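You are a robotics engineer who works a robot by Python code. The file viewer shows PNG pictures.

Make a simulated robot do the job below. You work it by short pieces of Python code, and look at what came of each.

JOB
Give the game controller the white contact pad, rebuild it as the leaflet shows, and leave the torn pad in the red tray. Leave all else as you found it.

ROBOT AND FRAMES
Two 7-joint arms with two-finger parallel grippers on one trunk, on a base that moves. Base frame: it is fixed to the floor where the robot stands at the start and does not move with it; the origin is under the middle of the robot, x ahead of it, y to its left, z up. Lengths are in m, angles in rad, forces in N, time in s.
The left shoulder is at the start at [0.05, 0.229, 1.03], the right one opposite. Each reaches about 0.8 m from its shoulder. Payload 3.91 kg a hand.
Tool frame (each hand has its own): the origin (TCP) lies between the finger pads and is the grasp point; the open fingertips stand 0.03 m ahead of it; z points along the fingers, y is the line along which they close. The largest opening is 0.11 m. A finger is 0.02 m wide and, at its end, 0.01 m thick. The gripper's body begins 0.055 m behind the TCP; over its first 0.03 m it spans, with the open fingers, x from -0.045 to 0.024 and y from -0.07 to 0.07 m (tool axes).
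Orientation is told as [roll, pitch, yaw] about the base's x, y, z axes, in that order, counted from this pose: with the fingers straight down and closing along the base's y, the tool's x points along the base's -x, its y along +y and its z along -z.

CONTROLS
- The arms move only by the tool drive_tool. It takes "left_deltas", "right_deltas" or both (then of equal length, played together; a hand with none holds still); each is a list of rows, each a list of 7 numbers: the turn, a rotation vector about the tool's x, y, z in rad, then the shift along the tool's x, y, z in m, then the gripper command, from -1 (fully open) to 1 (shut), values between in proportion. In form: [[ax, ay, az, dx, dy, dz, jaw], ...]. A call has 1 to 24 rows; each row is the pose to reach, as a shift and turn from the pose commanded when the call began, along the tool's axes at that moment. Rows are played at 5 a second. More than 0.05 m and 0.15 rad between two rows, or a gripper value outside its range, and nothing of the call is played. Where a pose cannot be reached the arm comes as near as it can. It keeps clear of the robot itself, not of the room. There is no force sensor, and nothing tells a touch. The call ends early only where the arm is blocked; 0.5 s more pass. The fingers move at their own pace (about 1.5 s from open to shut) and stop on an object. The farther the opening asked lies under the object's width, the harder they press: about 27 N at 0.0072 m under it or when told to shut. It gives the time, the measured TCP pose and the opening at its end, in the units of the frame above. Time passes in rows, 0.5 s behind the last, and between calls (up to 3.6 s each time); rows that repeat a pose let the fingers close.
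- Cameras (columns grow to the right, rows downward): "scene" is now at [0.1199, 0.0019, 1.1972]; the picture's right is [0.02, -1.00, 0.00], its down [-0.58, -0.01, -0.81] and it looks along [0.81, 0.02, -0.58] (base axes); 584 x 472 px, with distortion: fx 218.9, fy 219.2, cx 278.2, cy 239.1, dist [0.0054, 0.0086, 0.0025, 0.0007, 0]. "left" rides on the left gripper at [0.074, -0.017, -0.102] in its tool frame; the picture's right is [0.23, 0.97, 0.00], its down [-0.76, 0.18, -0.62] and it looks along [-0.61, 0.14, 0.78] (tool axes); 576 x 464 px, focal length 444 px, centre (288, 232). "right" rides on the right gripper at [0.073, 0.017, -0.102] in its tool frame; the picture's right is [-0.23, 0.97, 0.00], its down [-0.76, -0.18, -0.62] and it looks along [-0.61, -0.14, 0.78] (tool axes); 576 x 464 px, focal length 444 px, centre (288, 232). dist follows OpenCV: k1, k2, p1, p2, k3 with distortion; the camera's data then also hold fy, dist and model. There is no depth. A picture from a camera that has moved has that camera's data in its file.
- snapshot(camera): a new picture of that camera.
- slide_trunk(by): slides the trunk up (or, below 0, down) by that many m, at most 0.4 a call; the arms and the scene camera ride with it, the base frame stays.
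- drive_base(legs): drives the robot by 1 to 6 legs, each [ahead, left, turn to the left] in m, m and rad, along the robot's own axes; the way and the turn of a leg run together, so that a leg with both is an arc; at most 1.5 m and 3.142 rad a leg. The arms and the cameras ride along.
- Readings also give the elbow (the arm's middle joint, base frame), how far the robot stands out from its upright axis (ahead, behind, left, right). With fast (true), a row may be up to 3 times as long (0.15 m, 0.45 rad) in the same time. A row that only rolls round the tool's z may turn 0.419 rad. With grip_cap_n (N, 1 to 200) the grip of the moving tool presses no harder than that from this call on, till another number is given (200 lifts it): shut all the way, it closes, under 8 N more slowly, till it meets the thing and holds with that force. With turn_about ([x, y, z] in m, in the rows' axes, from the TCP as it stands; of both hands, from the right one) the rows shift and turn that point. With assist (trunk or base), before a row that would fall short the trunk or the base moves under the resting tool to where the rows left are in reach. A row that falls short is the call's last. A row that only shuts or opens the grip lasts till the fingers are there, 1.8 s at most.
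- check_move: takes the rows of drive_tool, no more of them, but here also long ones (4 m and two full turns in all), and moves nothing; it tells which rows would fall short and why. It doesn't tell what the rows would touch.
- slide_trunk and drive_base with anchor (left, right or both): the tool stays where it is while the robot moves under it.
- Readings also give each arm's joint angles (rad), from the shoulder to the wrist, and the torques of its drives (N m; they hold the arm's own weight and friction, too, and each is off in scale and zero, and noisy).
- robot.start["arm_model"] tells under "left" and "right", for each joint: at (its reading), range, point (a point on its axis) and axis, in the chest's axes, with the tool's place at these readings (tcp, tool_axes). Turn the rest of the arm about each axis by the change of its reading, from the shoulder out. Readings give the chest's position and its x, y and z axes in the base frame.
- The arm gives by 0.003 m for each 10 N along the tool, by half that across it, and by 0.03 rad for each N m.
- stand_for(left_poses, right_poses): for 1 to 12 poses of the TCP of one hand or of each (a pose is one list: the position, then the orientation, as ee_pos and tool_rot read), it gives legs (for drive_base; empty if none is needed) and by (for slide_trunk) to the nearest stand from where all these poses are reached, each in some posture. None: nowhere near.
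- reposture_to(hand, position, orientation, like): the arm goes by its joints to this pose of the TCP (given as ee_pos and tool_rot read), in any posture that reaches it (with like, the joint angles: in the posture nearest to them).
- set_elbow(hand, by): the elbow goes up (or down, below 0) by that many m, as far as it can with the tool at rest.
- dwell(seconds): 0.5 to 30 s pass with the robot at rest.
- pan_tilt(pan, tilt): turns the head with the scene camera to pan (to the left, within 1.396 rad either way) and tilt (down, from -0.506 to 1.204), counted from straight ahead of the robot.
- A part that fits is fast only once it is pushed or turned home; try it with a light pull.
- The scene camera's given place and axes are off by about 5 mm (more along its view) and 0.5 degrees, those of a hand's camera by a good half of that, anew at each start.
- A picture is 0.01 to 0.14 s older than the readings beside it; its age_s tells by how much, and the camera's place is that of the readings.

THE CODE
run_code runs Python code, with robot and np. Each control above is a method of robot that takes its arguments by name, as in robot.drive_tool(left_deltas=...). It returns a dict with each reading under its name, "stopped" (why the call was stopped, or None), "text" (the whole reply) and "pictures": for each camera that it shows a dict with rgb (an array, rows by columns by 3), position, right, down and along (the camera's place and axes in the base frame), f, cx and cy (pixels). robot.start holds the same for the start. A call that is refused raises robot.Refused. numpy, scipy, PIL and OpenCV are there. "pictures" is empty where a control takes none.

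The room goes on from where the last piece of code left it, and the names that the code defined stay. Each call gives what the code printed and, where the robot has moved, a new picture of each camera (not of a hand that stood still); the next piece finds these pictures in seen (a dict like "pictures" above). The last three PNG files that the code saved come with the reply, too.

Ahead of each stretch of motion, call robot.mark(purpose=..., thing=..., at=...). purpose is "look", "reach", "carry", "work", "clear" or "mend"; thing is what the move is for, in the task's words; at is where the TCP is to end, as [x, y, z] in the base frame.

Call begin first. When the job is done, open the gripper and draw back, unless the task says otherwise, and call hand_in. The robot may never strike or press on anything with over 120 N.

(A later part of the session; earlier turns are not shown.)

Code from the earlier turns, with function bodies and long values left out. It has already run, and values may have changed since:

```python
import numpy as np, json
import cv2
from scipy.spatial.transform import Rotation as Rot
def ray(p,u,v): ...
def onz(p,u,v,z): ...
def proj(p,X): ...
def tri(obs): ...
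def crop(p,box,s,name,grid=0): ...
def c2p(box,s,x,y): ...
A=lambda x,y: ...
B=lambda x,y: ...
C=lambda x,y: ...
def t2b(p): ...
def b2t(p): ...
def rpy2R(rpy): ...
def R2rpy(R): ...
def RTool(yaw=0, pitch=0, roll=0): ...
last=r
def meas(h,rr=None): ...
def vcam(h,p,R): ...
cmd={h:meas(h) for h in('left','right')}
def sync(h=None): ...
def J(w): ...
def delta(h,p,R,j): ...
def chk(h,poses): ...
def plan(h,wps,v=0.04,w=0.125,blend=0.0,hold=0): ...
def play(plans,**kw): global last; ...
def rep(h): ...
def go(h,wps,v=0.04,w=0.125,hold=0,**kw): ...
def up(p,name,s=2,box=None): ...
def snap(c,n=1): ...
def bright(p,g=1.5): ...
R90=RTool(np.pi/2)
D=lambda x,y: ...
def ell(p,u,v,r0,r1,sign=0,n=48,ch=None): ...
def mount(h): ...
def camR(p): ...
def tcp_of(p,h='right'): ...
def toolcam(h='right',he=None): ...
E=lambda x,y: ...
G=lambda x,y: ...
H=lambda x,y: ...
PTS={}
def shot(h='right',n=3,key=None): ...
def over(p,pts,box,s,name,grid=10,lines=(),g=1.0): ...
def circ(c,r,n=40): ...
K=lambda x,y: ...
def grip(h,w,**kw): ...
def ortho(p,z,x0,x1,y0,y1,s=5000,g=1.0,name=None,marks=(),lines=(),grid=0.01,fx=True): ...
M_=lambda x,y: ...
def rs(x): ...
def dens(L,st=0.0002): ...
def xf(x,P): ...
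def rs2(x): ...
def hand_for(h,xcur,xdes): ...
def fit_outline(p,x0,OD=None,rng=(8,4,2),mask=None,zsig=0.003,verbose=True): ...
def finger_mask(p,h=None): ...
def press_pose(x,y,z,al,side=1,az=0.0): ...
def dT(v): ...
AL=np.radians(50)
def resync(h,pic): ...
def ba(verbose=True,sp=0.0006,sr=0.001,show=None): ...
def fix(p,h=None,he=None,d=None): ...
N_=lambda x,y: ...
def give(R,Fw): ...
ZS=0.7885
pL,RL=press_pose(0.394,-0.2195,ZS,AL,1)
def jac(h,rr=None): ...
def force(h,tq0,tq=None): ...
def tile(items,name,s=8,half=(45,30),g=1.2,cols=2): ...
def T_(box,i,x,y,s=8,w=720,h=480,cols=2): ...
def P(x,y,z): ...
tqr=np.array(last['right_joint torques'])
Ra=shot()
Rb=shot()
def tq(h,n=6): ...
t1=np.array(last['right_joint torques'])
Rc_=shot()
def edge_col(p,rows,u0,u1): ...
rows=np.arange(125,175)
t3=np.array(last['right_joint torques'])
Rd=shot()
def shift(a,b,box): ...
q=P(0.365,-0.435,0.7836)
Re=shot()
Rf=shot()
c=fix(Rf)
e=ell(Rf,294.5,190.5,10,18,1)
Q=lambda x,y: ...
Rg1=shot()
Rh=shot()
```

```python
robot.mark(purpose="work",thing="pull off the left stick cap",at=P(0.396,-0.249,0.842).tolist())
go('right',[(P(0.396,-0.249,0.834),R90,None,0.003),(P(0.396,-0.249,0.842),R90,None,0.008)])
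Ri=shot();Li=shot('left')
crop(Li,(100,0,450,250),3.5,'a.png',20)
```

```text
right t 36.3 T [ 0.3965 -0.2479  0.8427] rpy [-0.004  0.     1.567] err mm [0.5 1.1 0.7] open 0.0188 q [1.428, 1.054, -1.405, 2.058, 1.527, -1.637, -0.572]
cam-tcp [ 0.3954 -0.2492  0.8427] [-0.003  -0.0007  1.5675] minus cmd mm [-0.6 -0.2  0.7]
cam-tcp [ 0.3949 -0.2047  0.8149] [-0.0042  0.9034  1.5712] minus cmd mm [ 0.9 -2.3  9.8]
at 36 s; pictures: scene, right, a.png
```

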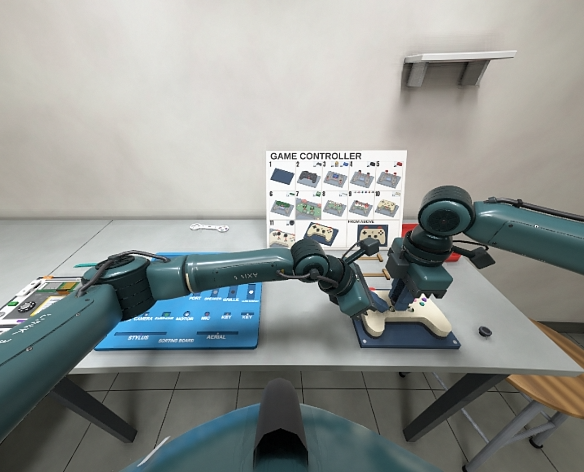

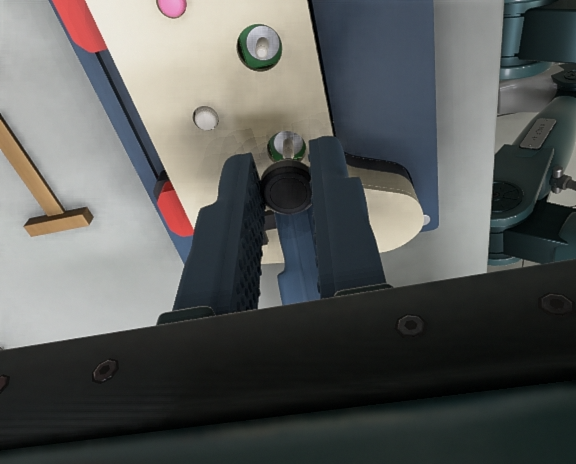

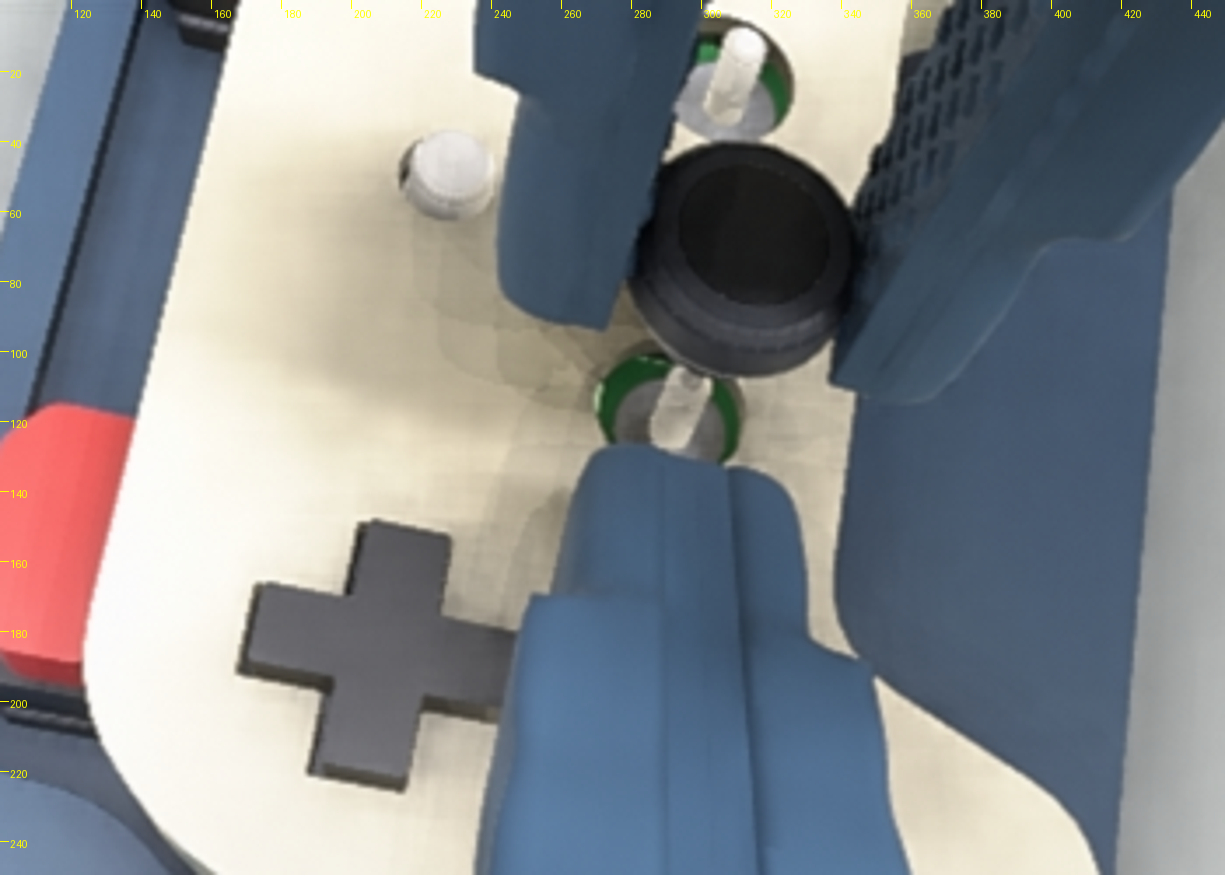

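```python
U=lambda x,y:c2p((100,0),3.5,x,y)
X,e=tri([(fix(Rf),*Q(556,289)),(fix(Li),*U(743,47))]);print('post R top',b2t(X),e)
X,e=tri([(fix(Rf),*Q(391,470)),(fix(Li),*U(451,164))]);print('white',b2t(X),e)
robot.mark(purpose="carry",thing="left stick cap",at=P(0.365,-0.403,0.7836).tolist())
pr=plan('right',[(P(0.394,-0.262,0.848),R90,None,0.015),(P(0.385,-0.32,0.848),R90,None),(P(0.365,-0.397,0.822),R90,None),(P(0.365,-0.403,0.792),R90,None,0.018),(P(0.365,-0.403,0.7833),R90,None,0.004)],v=0.035)
pL2,_=press_pose(0.3955,-0.232,0.8015,AL,1)
pl_=plan('left',[(pL+dT((0,0,0.002)),RL,1.0,0.005),(pL+dT((0,0.0,0.011)),RL,1.0,0.005),(pL2,RL,J(0.016),0.005)])
pl_=[(cmd['left'][0],RL,1.0)]*2+pl_
print(len(pr),len(pl_))
play({'right':pr,'left':pl_})
print(force('right',np.array([6.3,3.3,5.1,-1.0,-0.05,0.05,0.2])))
Rj=shot();Lj=shot('left')
crop(Lj,(100,0,450,250),3.5,'a.png',20)
```

```text
post R top [ 0.3957 -0.2849  0.7965] [0.0005170989230472543, 0.0005170989230472069]
white [ 0.4231 -0.2653  0.7929] [0.0005281224893538576, 0.000528122489354092]
10 10
right t 38.5 T [ 0.3662 -0.4026  0.7848] rpy [-0.004  0.     1.567] err mm [1.2 0.4 1.5] open 0.0188 q [1.253, 1.461, -1.426, 1.986, 1.47, -1.424, -1.04]
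left t 38.5 T [ 0.3965 -0.2143  0.829 ] rpy [0.005 0.874 1.579] err mm [1.  0.7 0.6] open 0.0153 q [1.258, 0.061, -1.48, 1.546, -1.768, 0.763, -0.148]
[-0.2  0.  -2.2]
cam-tcp [ 0.3653 -0.4011  0.7844] [-0.0037 -0.0035  1.5688] minus cmd mm [0.3 1.9 1.1]
cam-tcp [ 0.3971 -0.2145  0.8281] [0.0032 0.8749 1.5789] minus cmd mm [ 1.6  0.5 -0.4]
at 39 s; pictures: scene, right, left, a.png
```

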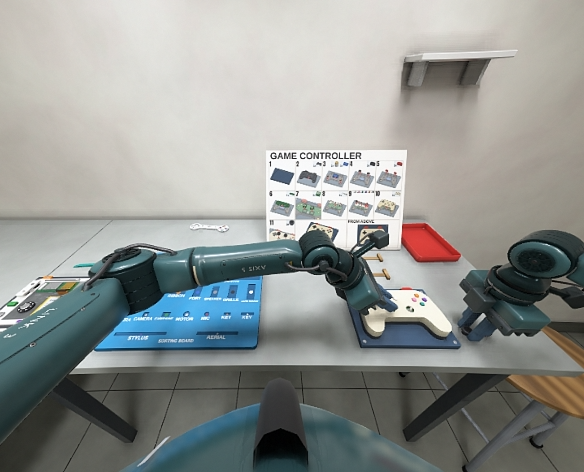

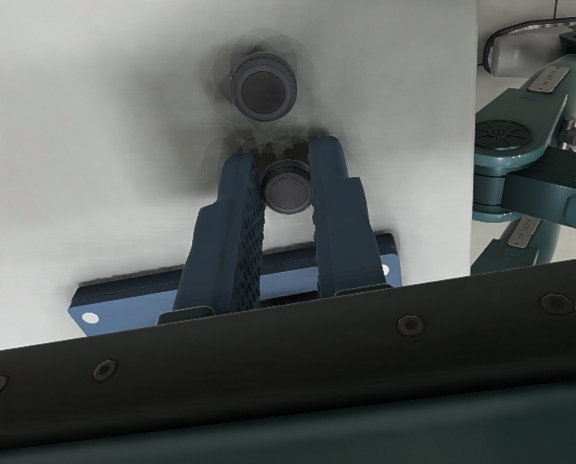

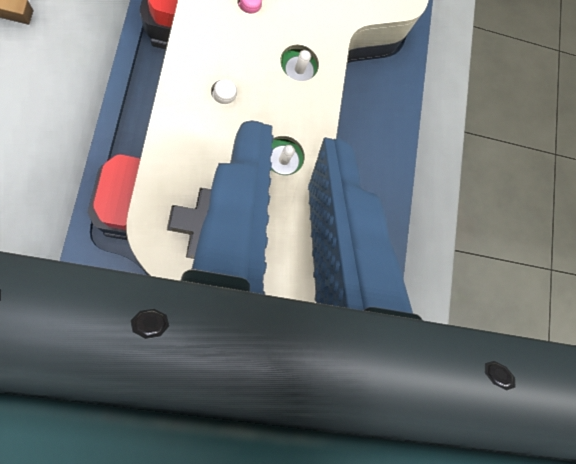

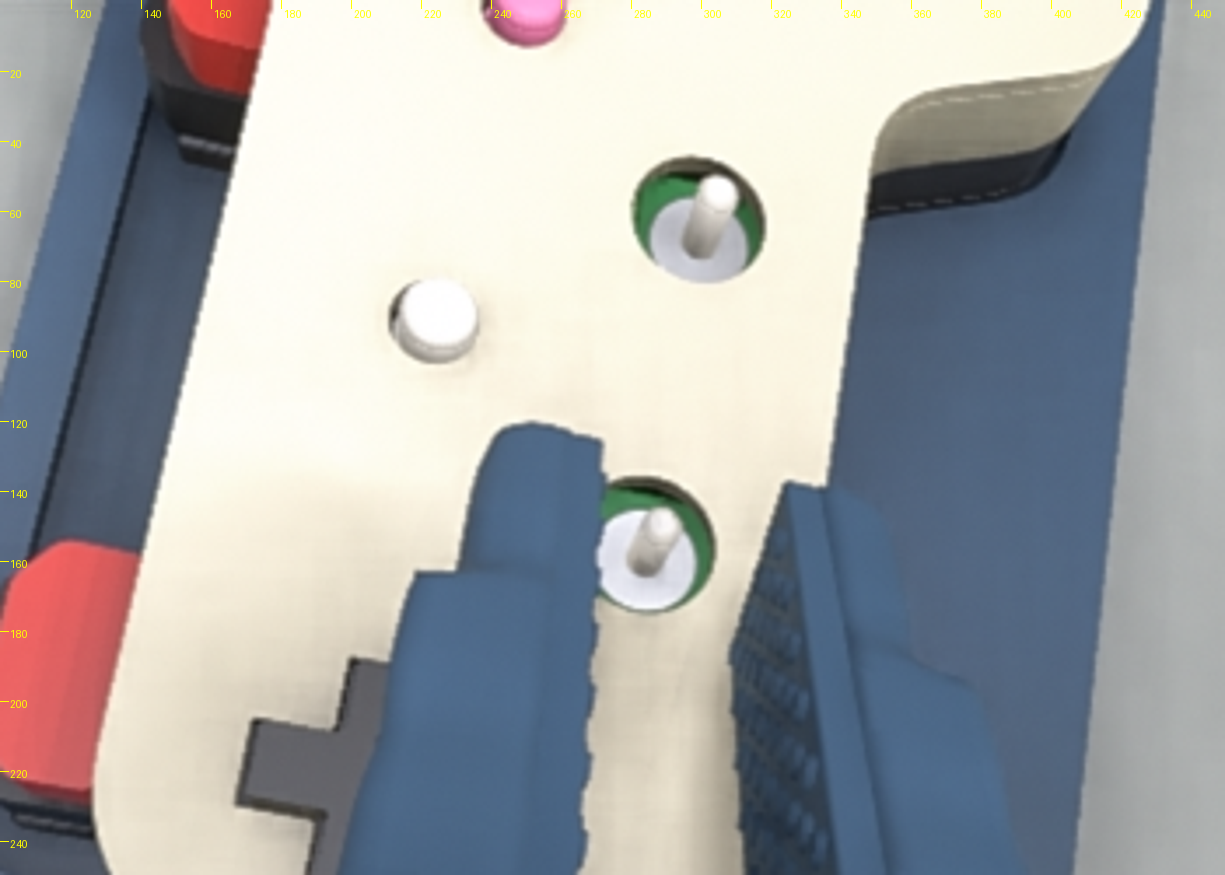

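```python
def actual(p):
    P_,R=tcp_of(p,p['h']);d=p.get('d');d=np.r_[(p['rd'][0]-P_)/2,0,0,0] if d is None else d
    return P_+d[:3],Rot.from_rotvec(d[3:]).as_matrix()@R
pa,Ra_=actual(Lj);edge=b2t(pa+Ra_@np.array([-0.0097,0,0.0297]))
post=b2t(onz(fix(Lj),*U(662,523),0.7965));print('edge',edge,'post',post,'postR',b2t(onz(fix(Lj),*U(717,192),0.7965)))
pLp=cmd['left'][0]+dT(np.array([post[0],post[1],0.7915])-edge)
robot.mark(purpose="clear",thing="left stick cap",at=P(0.365,-0.403,0.82).tolist())
q=P(0.365,-0.403,0.7836)
play({'right':[(q,R90,1.0),(q,R90,J(0.031))]})
Rk=shot()
robot.mark(purpose="reach",thing="top shell",at=P(0.412,-0.275,0.809).tolist())
pr=plan('right',[(P(0.365,-0.403,0.812),R90,None,0.02),(P(0.385,-0.37,0.848),R90,J(0.055)),(P(0.412,-0.285,0.845),R90,J(0.088))],v=0.03)
pl_=plan('left',[(pLp+dT((0,0.002,0.004)),RL,J(0.016),0.005),(pLp,RL,J(0.014),0.003)])
play({'right':pr,'left':pl_})
Rl_=shot();Ll=shot('left')
crop(Ll,(200,60,400,220),6,'a.png',10);crop(Rl_,(100,0,450,300),3.2,'b.png',20)
```

```text
edge [ 0.3968 -0.231   0.802 ] post [ 0.3964 -0.2451  0.7965] postR [ 0.3964 -0.2847  0.7965]
right t 39.8 T [ 0.3651 -0.4023  0.7831] rpy [-0.004  0.     1.567] err mm [ 0.1  0.7 -0.5] open 0.0309 q [1.251, 1.464, -1.426, 1.991, 1.47, -1.424, -1.038]
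cam-tcp [ 0.3641 -0.4033  0.7835] [-0.0028 -0.0016  1.5677] minus cmd mm [-0.9 -0.3 -0.1]
right t 41.8 T [ 0.4123 -0.2839  0.846 ] rpy [0.001 0.003 1.566] err mm [0.3 1.1 1. ] open 0.0882 q [1.443, 1.107, -1.398, 1.979, 1.541, -1.651, -0.702]
left t 41.8 T [ 0.3966 -0.2293  0.8193] rpy [0.005 0.873 1.579] err mm [ 1.6 -0.2  1.4] open 0.0139 q [1.246, 0.014, -1.489, 1.491, -1.772, 0.75, -0.162]
cam-tcp [ 0.4107 -0.2845  0.845 ] [0.0017 0.0046 1.5665] minus cmd mm [-1.3  0.5  0. ]
cam-tcp [ 0.3961 -0.2285  0.8187] [0.0075 0.8737 1.5783] minus cmd mm [1.1 0.6 0.8]
at 42 s; pictures: scene, right, left, a.png, b.png
```

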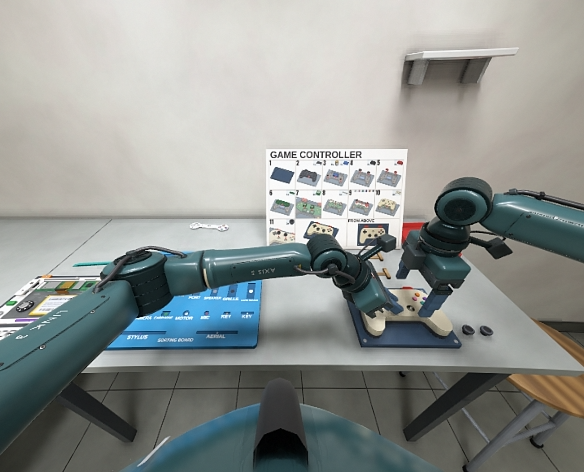

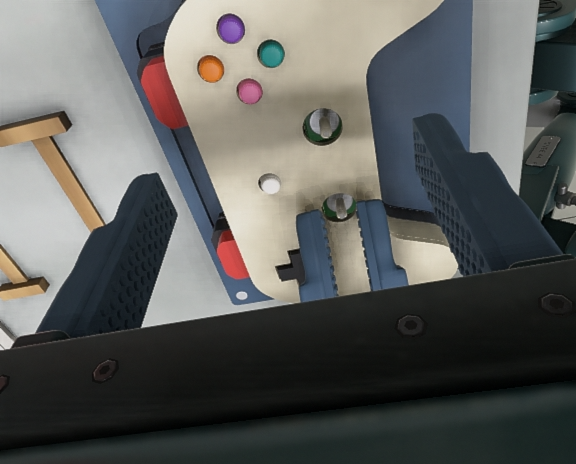

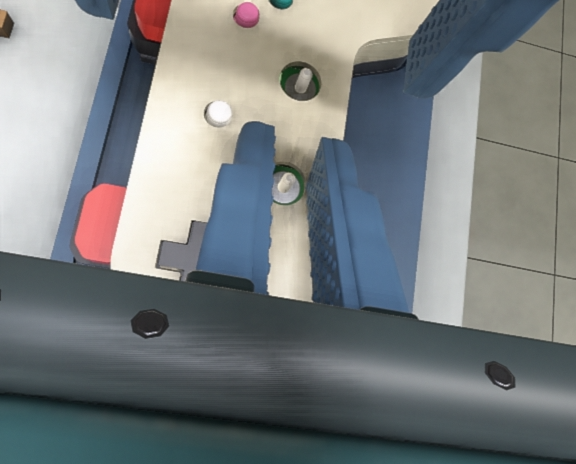

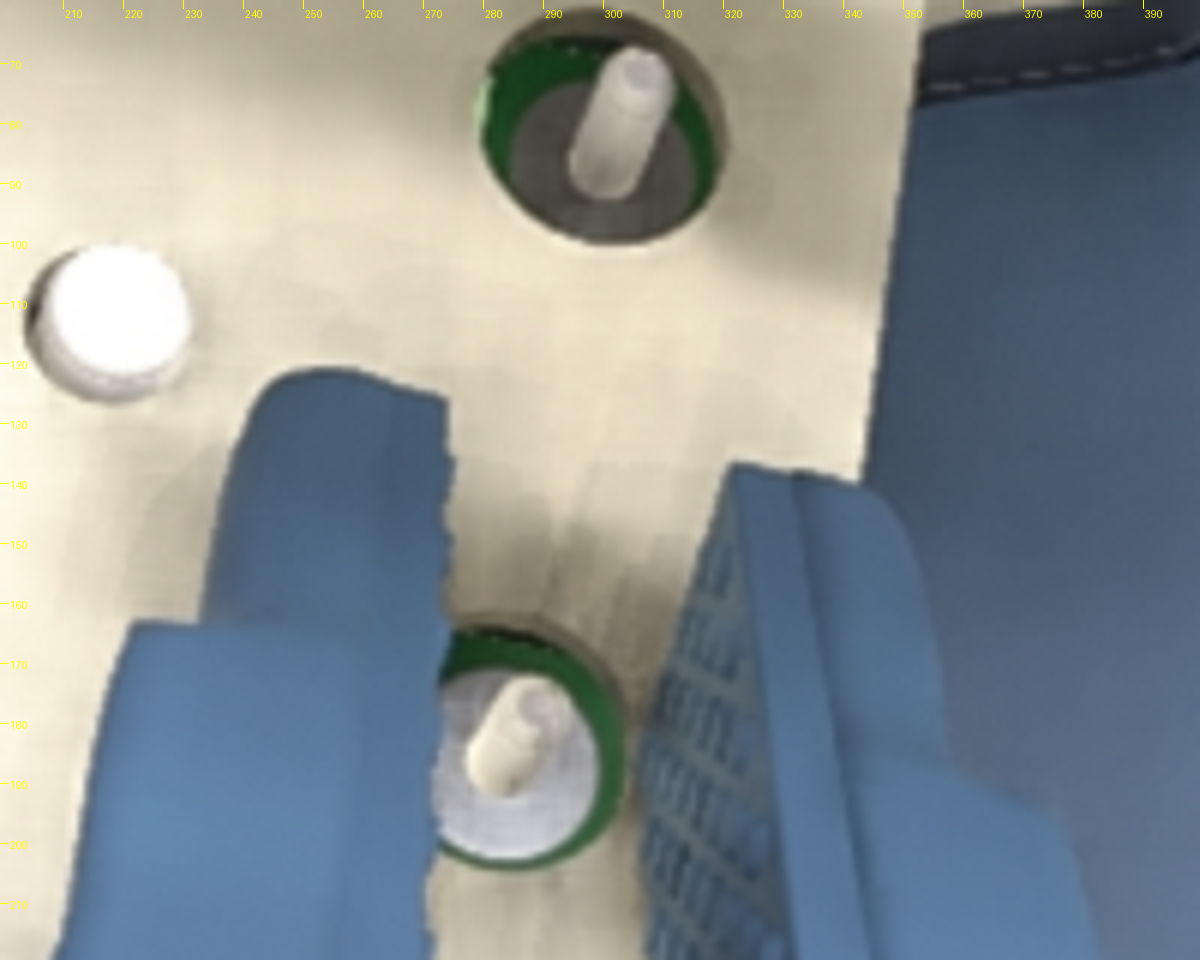

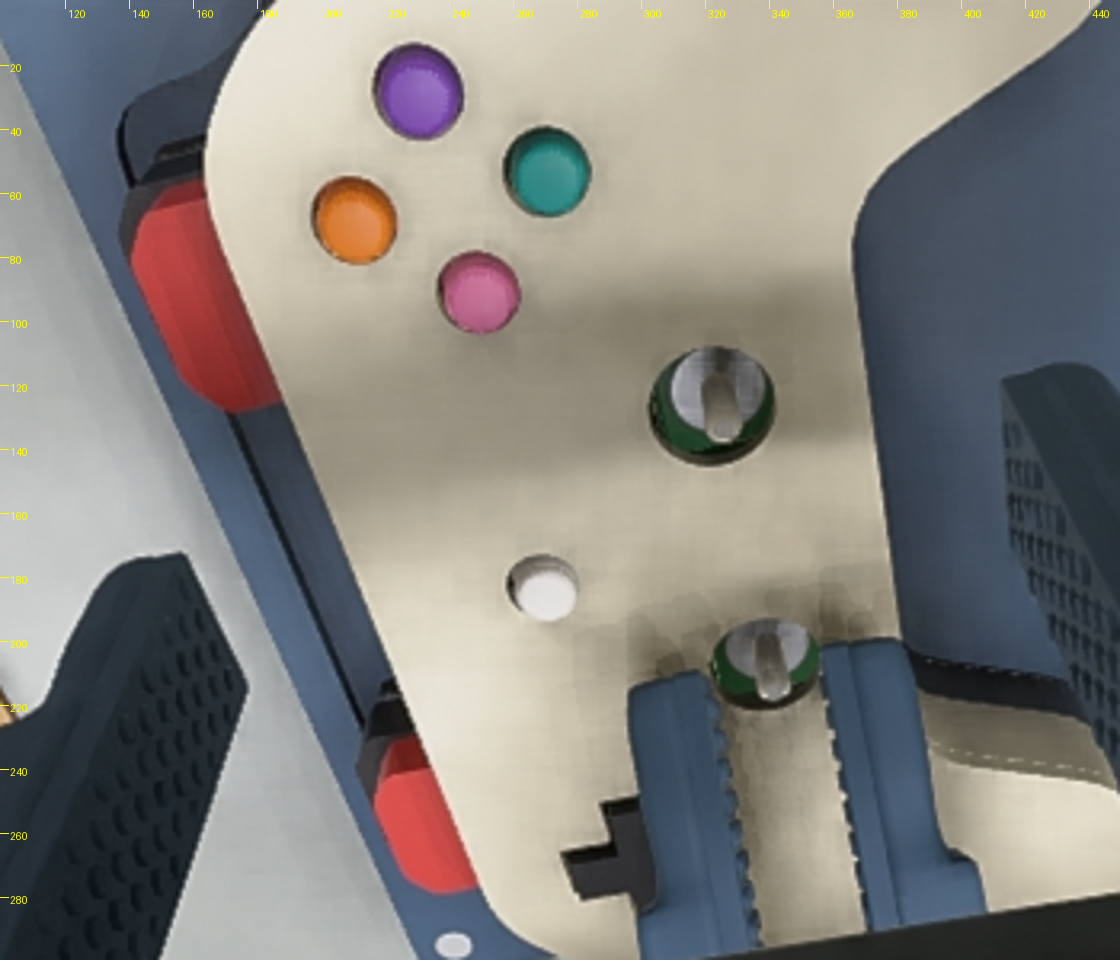

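```python
print(chk('right',[(P(0.4123,-0.275,0.83),R90),(P(0.4123,-0.275,0.8095),R90)]))
robot.mark(purpose="work",thing="hold the controller's lower half by the stick post",at=pLp.tolist())
tq0=np.array(last['left_joint torques'])
grip('left',0.0)
robot.mark(purpose="reach",thing="top shell",at=P(0.4123,-0.275,0.8095).tolist())
pr=plan('right',[(P(0.4123,-0.276,0.828),R90,J(0.086),0.012),(P(0.4123,-0.2755,0.8092),R90,J(0.084),0.008)])
pl_=plan('left',[(pLp+dT((0,0,-0.0065)),RL,1.0,0.002)])
play({'right':pr,'left':pl_})
print('left',force('left',tq0))
Rm=shot();Lm=shot('left')
crop(Lm,(100,0,500,260),3.5,'a.png',20);crop(Rm,(100,0,500,300),3.2,'b.png',20)
```

```text
every row is in reach
left t 42.4 T [ 0.3966 -0.2293  0.8193] rpy [0.005 0.876 1.579] err mm [ 1.6 -0.2  1.4] open 0.0032 q [1.246, 0.014, -1.489, 1.491, -1.772, 0.75, -0.162]
right t 44.0 T [ 0.4126 -0.2745  0.8113] rpy [ 0.001 -0.003  1.567] err mm [0.3 1.  2.1] open 0.0847 q [1.388, 1.087, -1.454, 1.976, 1.48, -1.559, -0.686]
left t 44.0 T [ 0.3963 -0.2293  0.819 ] rpy [-0.003  0.886  1.572] err mm [ 1.3 -0.2  7.6] open 0.0032 q [1.236, 0.017, -1.492, 1.491, -1.78, 0.733, -0.171]
left [  1.3  -4.2 -12.7]
cam-tcp [ 0.4113 -0.2757  0.8113] [ 0.0004 -0.0046  1.565 ] minus cmd mm [-1.  -0.2  2.1]
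cam-tcp [ 0.3965 -0.2294  0.8174] [-0.0063  0.8879  1.5678] minus cmd mm [ 1.5 -0.3  6. ]
at 44 s; pictures: scene, right, left, a.png, b.png
```

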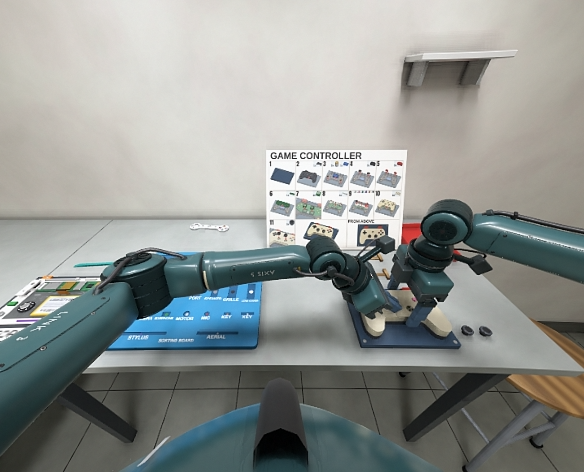

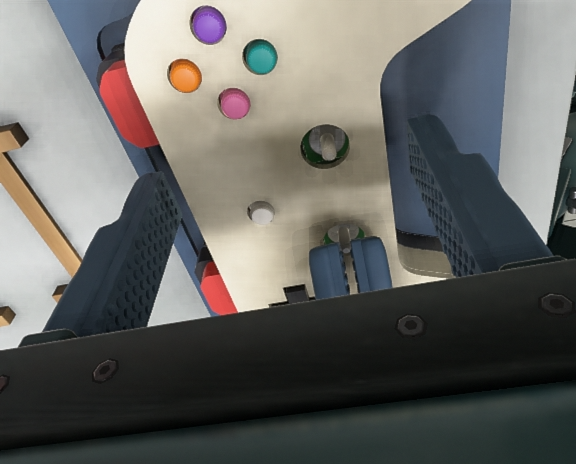

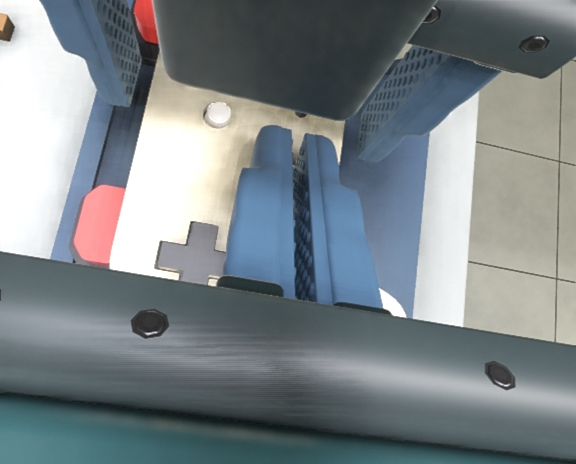

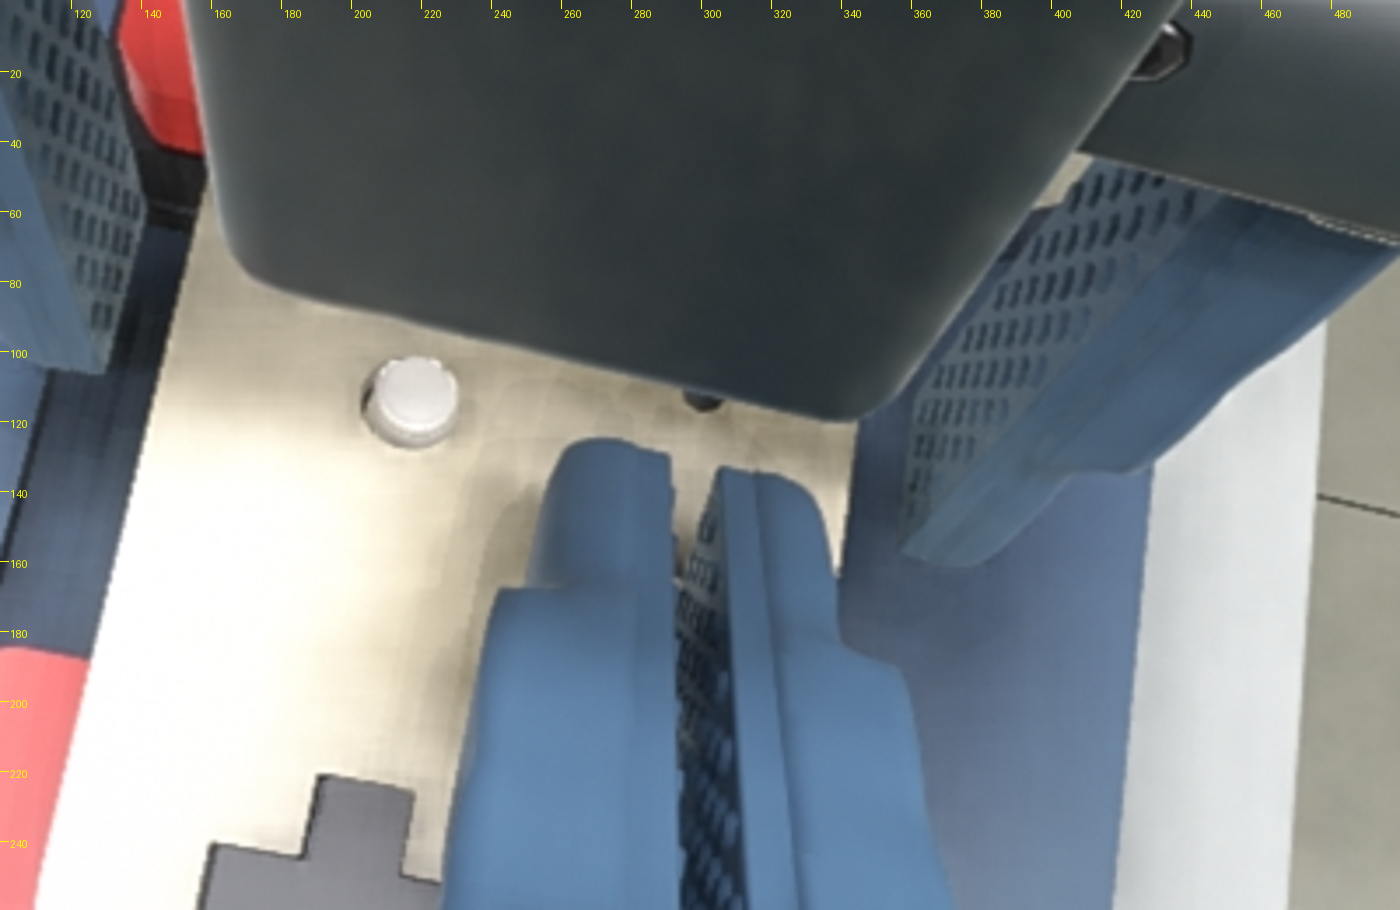

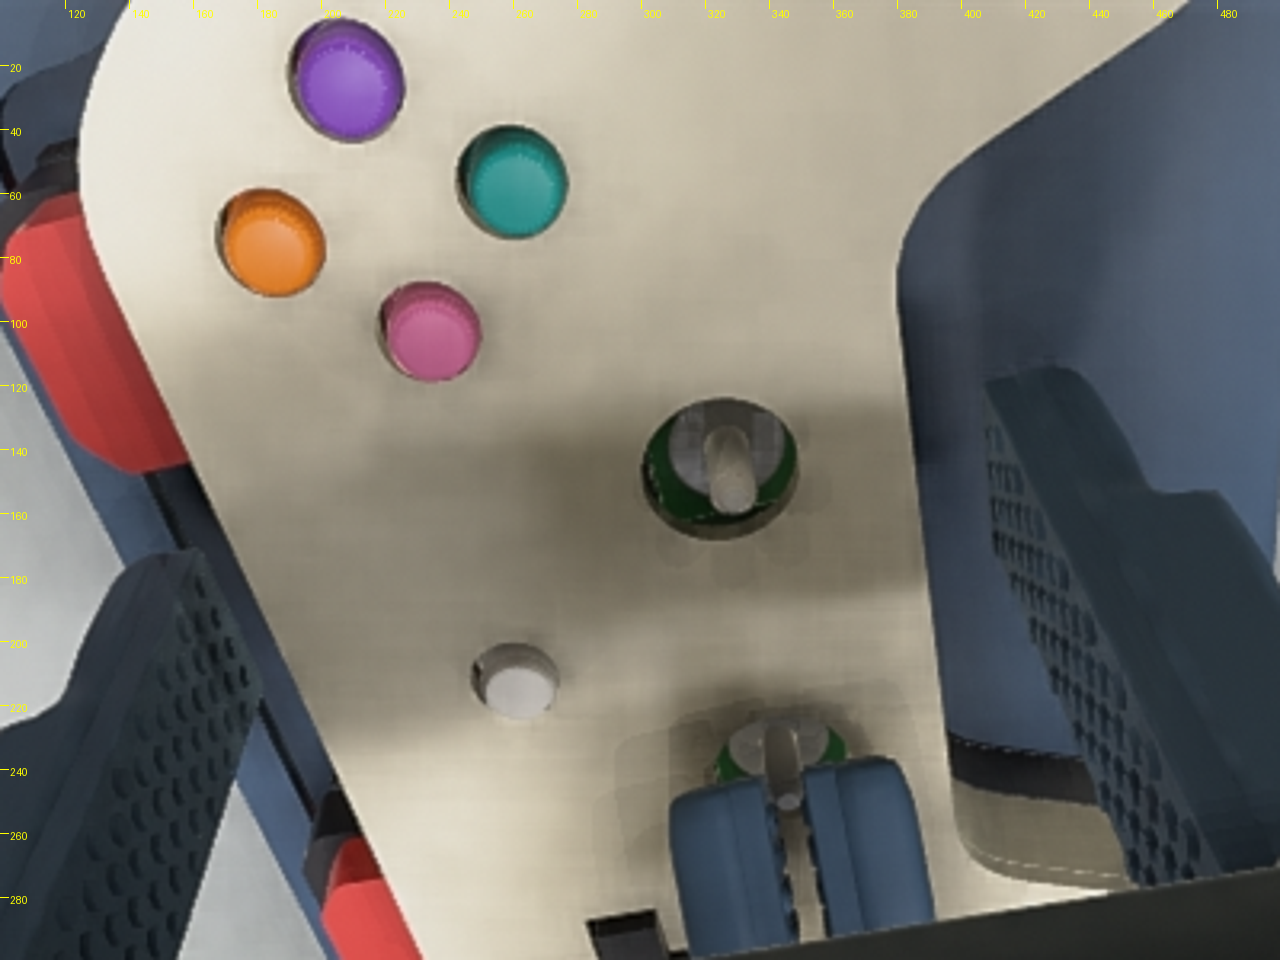

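```python
robot.mark(purpose="work",thing="unsnap the top shell",at=P(0.4123,-0.2755,0.815).tolist())
grip('right',0.0)
tqr=np.array(last['right_joint torques']);Rsh0=shot(n=4)
go('right',[(P(0.4123,-0.2755,0.8145),R90,None,0.0015)])
print('right',force('right',tqr),'left',force('left',tq0));rep('left')
Rn=shot();Ln=shot('left');S=snap('scene',3)
crop(Rsh0,(100,0,500,300),3.2,'a.png',20);crop(Rn,(100,0,500,300),3.2,'b.png',20);crop(S,(335,260,475,360),9,'c.png',10)
```

```text
right t 45.1 T [ 0.4125 -0.2748  0.809 ] rpy [-0.003 -0.001  1.567] err mm [ 0.2  0.7 -0.2] open 0.0693 q [1.386, 1.091, -1.454, 1.977, 1.475, -1.555, -0.686]
cam-tcp [ 0.413  -0.2764  0.8098] [-0.0038 -0.004   1.5684] minus cmd mm [ 0.7 -0.9  0.6]
right t 46.4 T [ 0.411  -0.2754  0.8131] rpy [-0.008  0.002  1.566] err mm [-1.3  0.1 -1.4] open 0.0693 q [1.391, 1.091, -1.45, 1.984, 1.473, -1.564, -0.679]
right [-0.4 -0.5  7.6] left [  2.4  -3.9 -13.4]
left t 46.4 T [ 0.3959 -0.2297  0.8167] rpy [0.002 0.889 1.572] err mm [ 0.9 -0.6  5.3] open 0.0032 q [1.234, 0.017, -1.491, 1.491, -1.777, 0.733, -0.173]
cam-tcp [ 0.412  -0.2775  0.8123] [-0.0064  0.0031  1.5662] minus cmd mm [-0.3 -2.  -2.2]
cam-tcp [ 0.3957 -0.2302  0.817 ] [0.0012 0.8897 1.5732] minus cmd mm [ 0.7 -1.1  5.6]
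at 46 s; pictures: scene, right, a.png, b.png, c.png
```

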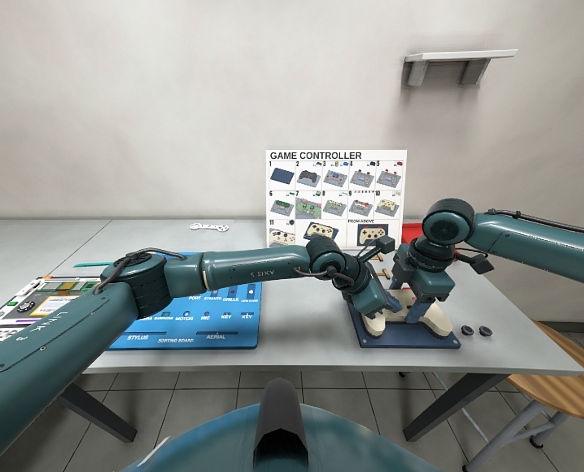

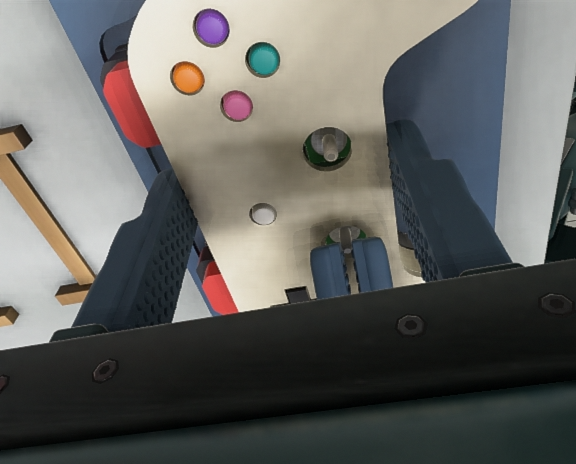

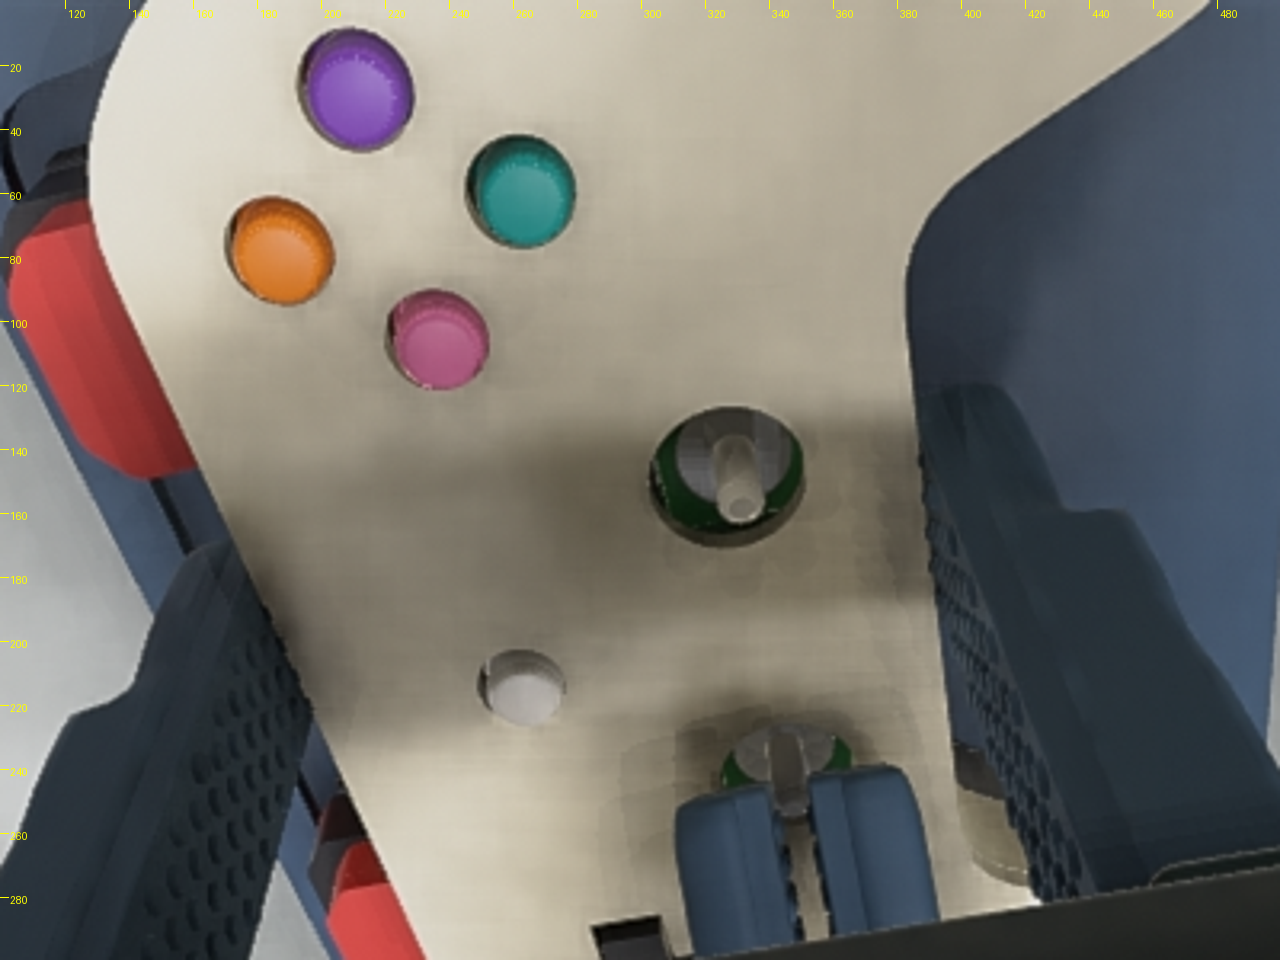

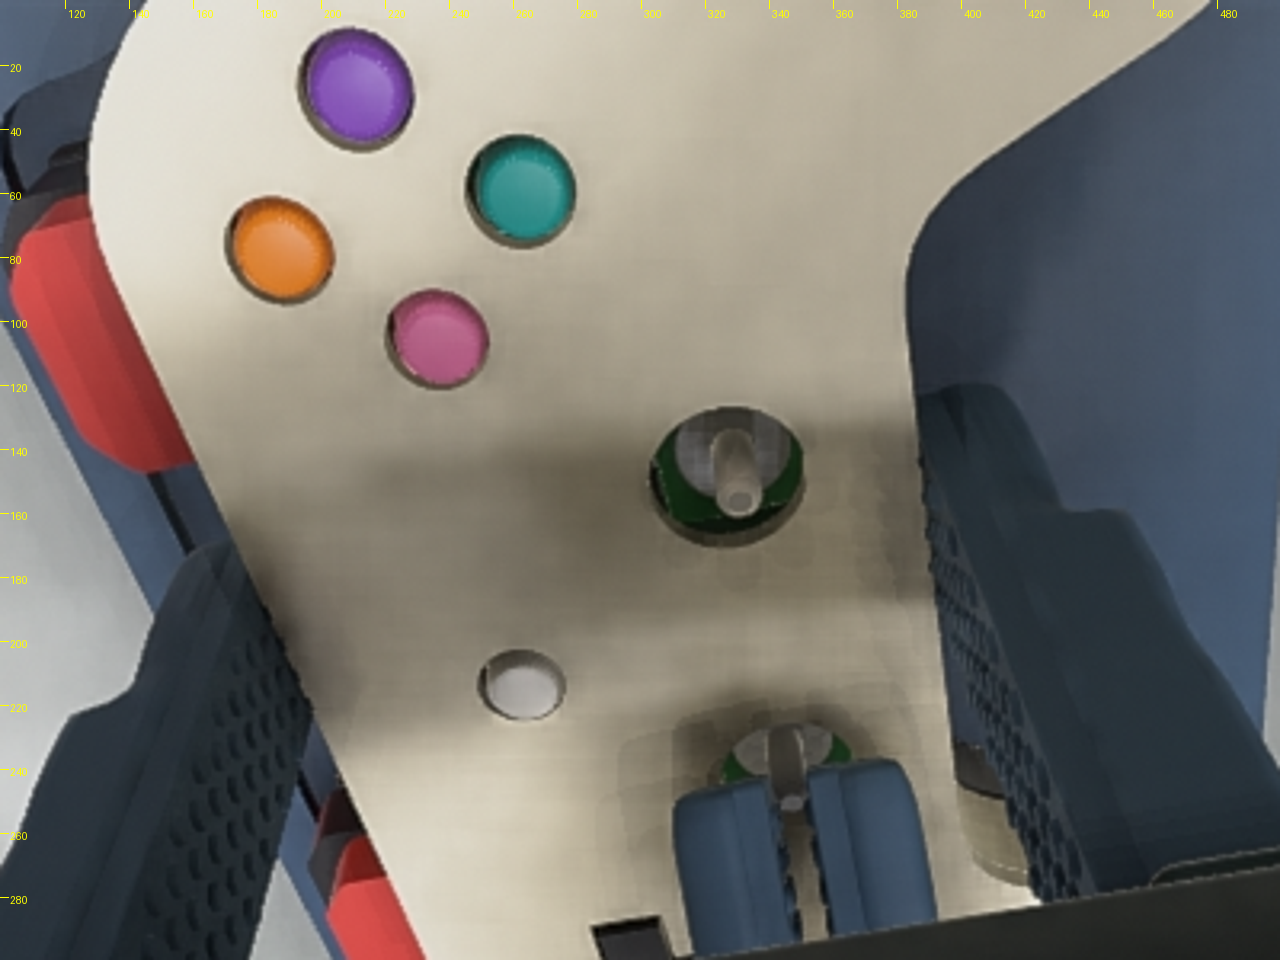

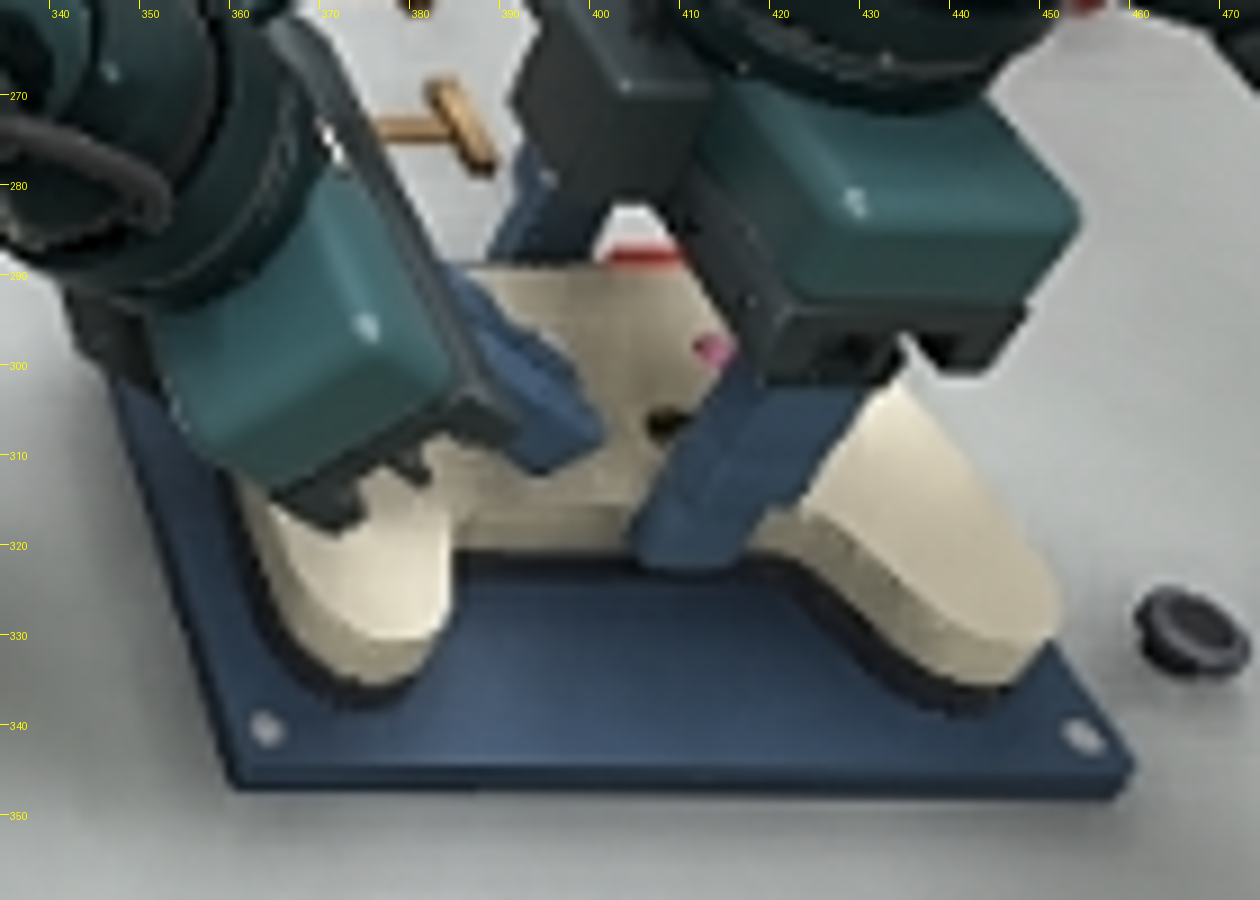

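```python
def blob(p,box,col,thr=60):
    a=p['rgb'][box[1]:box[3],box[0]:box[2]].astype(float);a=a/(a.sum(2,keepdims=True)+1e-6);c=np.array(col,float);c/=c.sum()
    m=np.clip(1.5-np.linalg.norm(a-c,axis=2)*1000/thr,0,1);ys,xs=np.mgrid[box[1]:box[3],box[0]:box[2]]
    return np.array([(m*xs).sum(),(m*ys).sum()])/m.sum()
for n,box in dict(rest=(0,115,45,160),rest2=(50,280,88,308),pocket=(92,15,122,50),bumper=(125,132,160,152),post=(322,148,338,165),lfing=(355,232,390,262),outline=(378,40,440,110),dpad=(280,282,312,300),jigedge=(500,20,520,120)).items():
    try: print(n,shift(Rsh0,Rn,box),shift(Rm,Rsh0,box))
    except Exception as e: print(n,'fail')
for p in(Rm,Rsh0,Rn):
    c=fix(p);print(b2t(actual(p)[0]),proj(c,t2b([PTS['rBLt'],[0.5165,-0.30,0.758],[0.462,-0.335,0.764],[0.396,-0.285,0.7965],[0.459,-0.296,0.785]])).round(1).tolist())
for n,box in dict(white=(200,98,236,130),dpad=(152,215,222,268),bump=(70,180,120,250),edge=(110,120,150,180),jig=(60,130,100,180),tab=(460,110,490,200)).items():
    try: print('L',n,shift(Lm,Ln,box))
    except Exception as e: print(n,'fail')
tile([(Rsh0,(345,245)),(Rn,(345,245)),(Lm,(215,130)),(Ln,(215,130))],'a.png',8,(45,30),1.3)
```

```text
rest (array([0.85, 0.04], dtype=float32), 0.999) (array([2.65, 1.56], dtype=float32), 0.998)
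rest2 (array([ 0.62, -0.66], dtype=float32), 0.996) (array([ 1.05, -0.43], dtype=float32), 0.524)
pocket (array([0.03, 0.39], dtype=float32), 0.975) (array([2.66, 2.71], dtype=float32), 0.991)
bumper (array([-0.21, -0.61], dtype=float32), 0.958) (array([1.94, 0.55], dtype=float32), 0.914)
post (array([-0.35, -1.93], dtype=float32), 0.977) (array([2.5 , 3.37], dtype=float32), 0.959)
lfing (array([-0.78, -2.13], dtype=float32), 0.987) (array([1.7 , 2.65], dtype=float32), 0.994)
outline (array([-0.03,  0.11], dtype=float32), 0.999) (array([2.31, 3.37], dtype=float32), 0.97)
dpad (array([-0.04, -0.05], dtype=float32), 0.992) (array([1.43, 1.82], dtype=float32), 0.982)
jigedge (array([-2.84,  6.33], dtype=float32), 0.978) (array([1.98, 2.17], dtype=float32), 0.991)
[ 0.412  -0.2751  0.8113] [[61.2, 304.8], [16.5, 139.1], [91.2, 15.8], [327.6, 156.3], [136.0, 150.3]]
[ 0.4128 -0.2756  0.8094] [[61.5, 306.6], [17.4, 140.6], [93.2, 17.3], [331.1, 160.4], [137.7, 153.1]]
[ 0.4115 -0.2764  0.8127] [[63.8, 304.2], [21.4, 140.1], [95.7, 19.5], [327.0, 158.4], [138.5, 151.6]]
L white (array([ 0.45, -1.2 ], dtype=float32), 0.853)
L dpad (array([-0.6, -0. ], dtype=float32), 0.984)
L bump (array([-0.88, -0.32], dtype=float32), 0.977)
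L edge (array([-0.96, -1.97], dtype=float32), 0.998)
L jig (array([-0.17, -4.25], dtype=float32), 0.981)
L tab (array([-1.43,  0.5 ], dtype=float32), 0.874)
(300, 215, 390, 275)
(300, 215, 390, 275)
(170, 100, 260, 160)
(170, 100, 260, 160)
at 46 s; pictures: a.png
```

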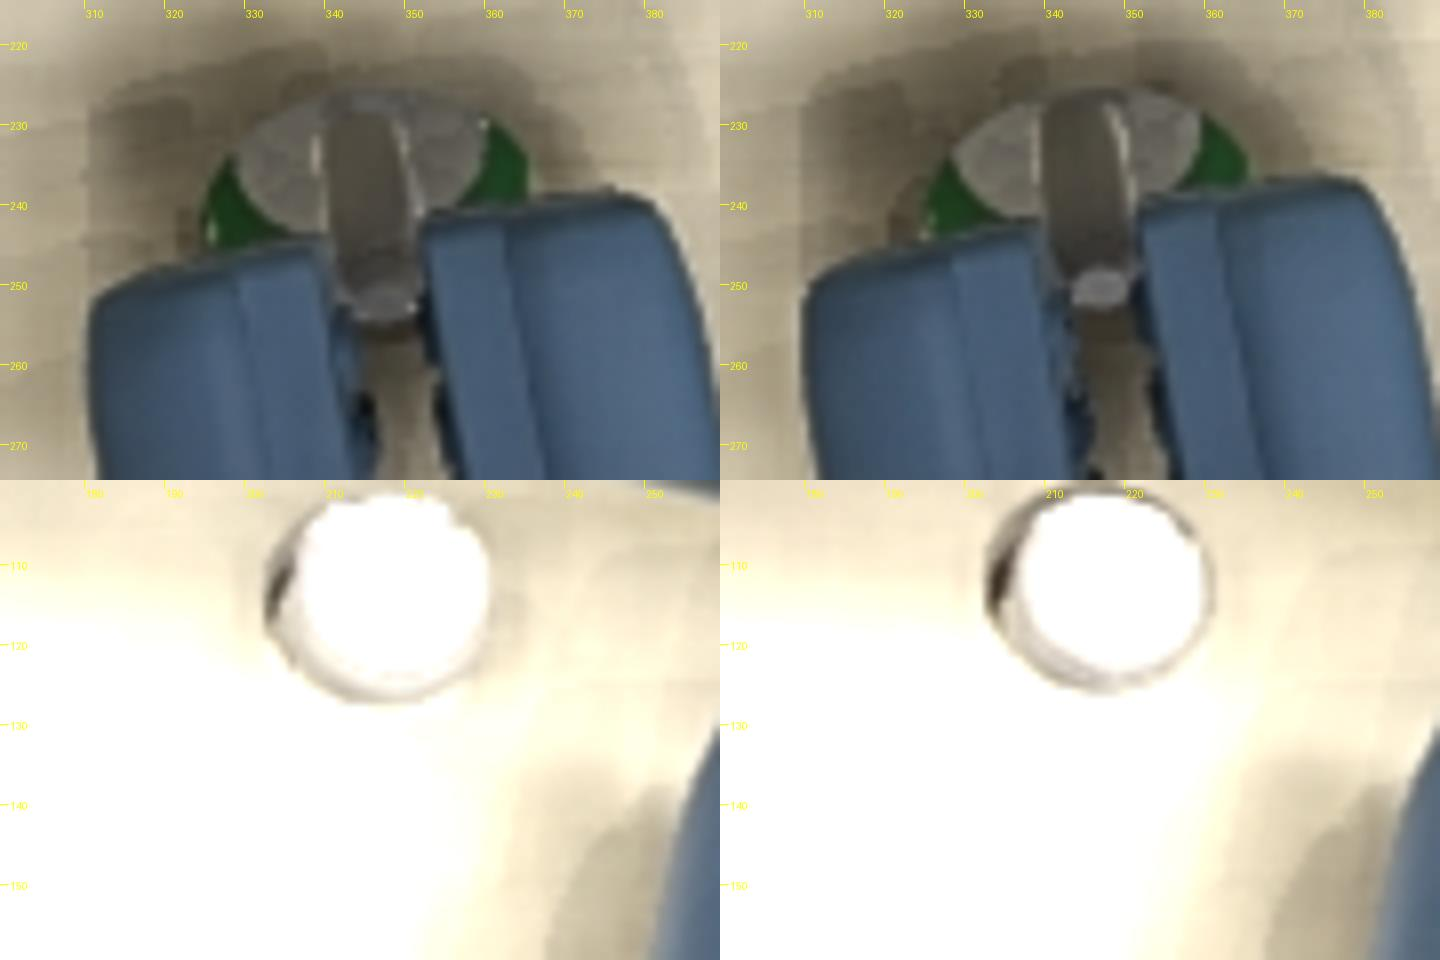

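```python
pr=plan('right',[(P(0.4123,-0.2755,0.8170),R90,None,0.001)])
pl_=plan('left',[(pLp+dT((0,0.001,-0.009)),RL,1.0,0.001)])
play({'right':pr,'left':pl_})
print('right',force('right',tqr),'left',force('left',tq0))
Ro=shot();Lo=shot('left')
BX=dict(rest=(0,115,45,160),rest2=(50,280,88,308),pocket=(92,15,122,50),bumper=(125,132,160,152),post=(322,148,338,165),lfing=(355,232,390,262),outline=(378,40,440,110),dpad=(280,282,312,300))
for n,box in BX.items():
    try: print(n,shift(Rsh0,Ro,box))
    except Exception as e: print(n,'fail')
crop(Ro,(100,0,500,300),3.2,'b.png',20)
```

```text
right t 47.3 T [ 0.4118 -0.2748  0.8146] rpy [-0.009  0.006  1.566] err mm [-0.5  0.7 -2.4] open 0.0693 q [1.393, 1.089, -1.452, 1.988, 1.47, -1.569, -0.675]
left t 47.3 T [ 0.3965 -0.2293  0.8181] rpy [-0.001  0.895  1.571] err mm [ 1.5 -1.2  9.2] open 0.0032 q [1.232, 0.023, -1.491, 1.496, -1.782, 0.726, -0.171]
right [ 0.   1.2 11.7] left [  1.6  -2.7 -15.4]
cam-tcp [ 0.4099 -0.2751  0.8138] [-0.0103  0.0037  1.5684] minus cmd mm [-2.4  0.4 -3.2]
cam-tcp [ 0.396  -0.2291  0.8165] [-0.0001  0.8947  1.5718] minus cmd mm [ 0.9 -1.   7.6]
rest (array([ 4.12, -4.07], dtype=float32), 0.992)
rest2 (array([ 2.14, -4.45], dtype=float32), 0.965)
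pocket (array([ 3.02, -2.95], dtype=float32), 0.996)
bumper (array([1.16, 0.63], dtype=float32), 0.77)
post (array([-1.91, -7.19], dtype=float32), 0.901)
lfing (array([-1.9 , -5.97], dtype=float32), 0.984)
outline (array([0.14, 1.06], dtype=float32), 0.998)
dpad (array([ 0.12, -1.77], dtype=float32), 0.98)
at 48 s; pictures: scene, b.png
```

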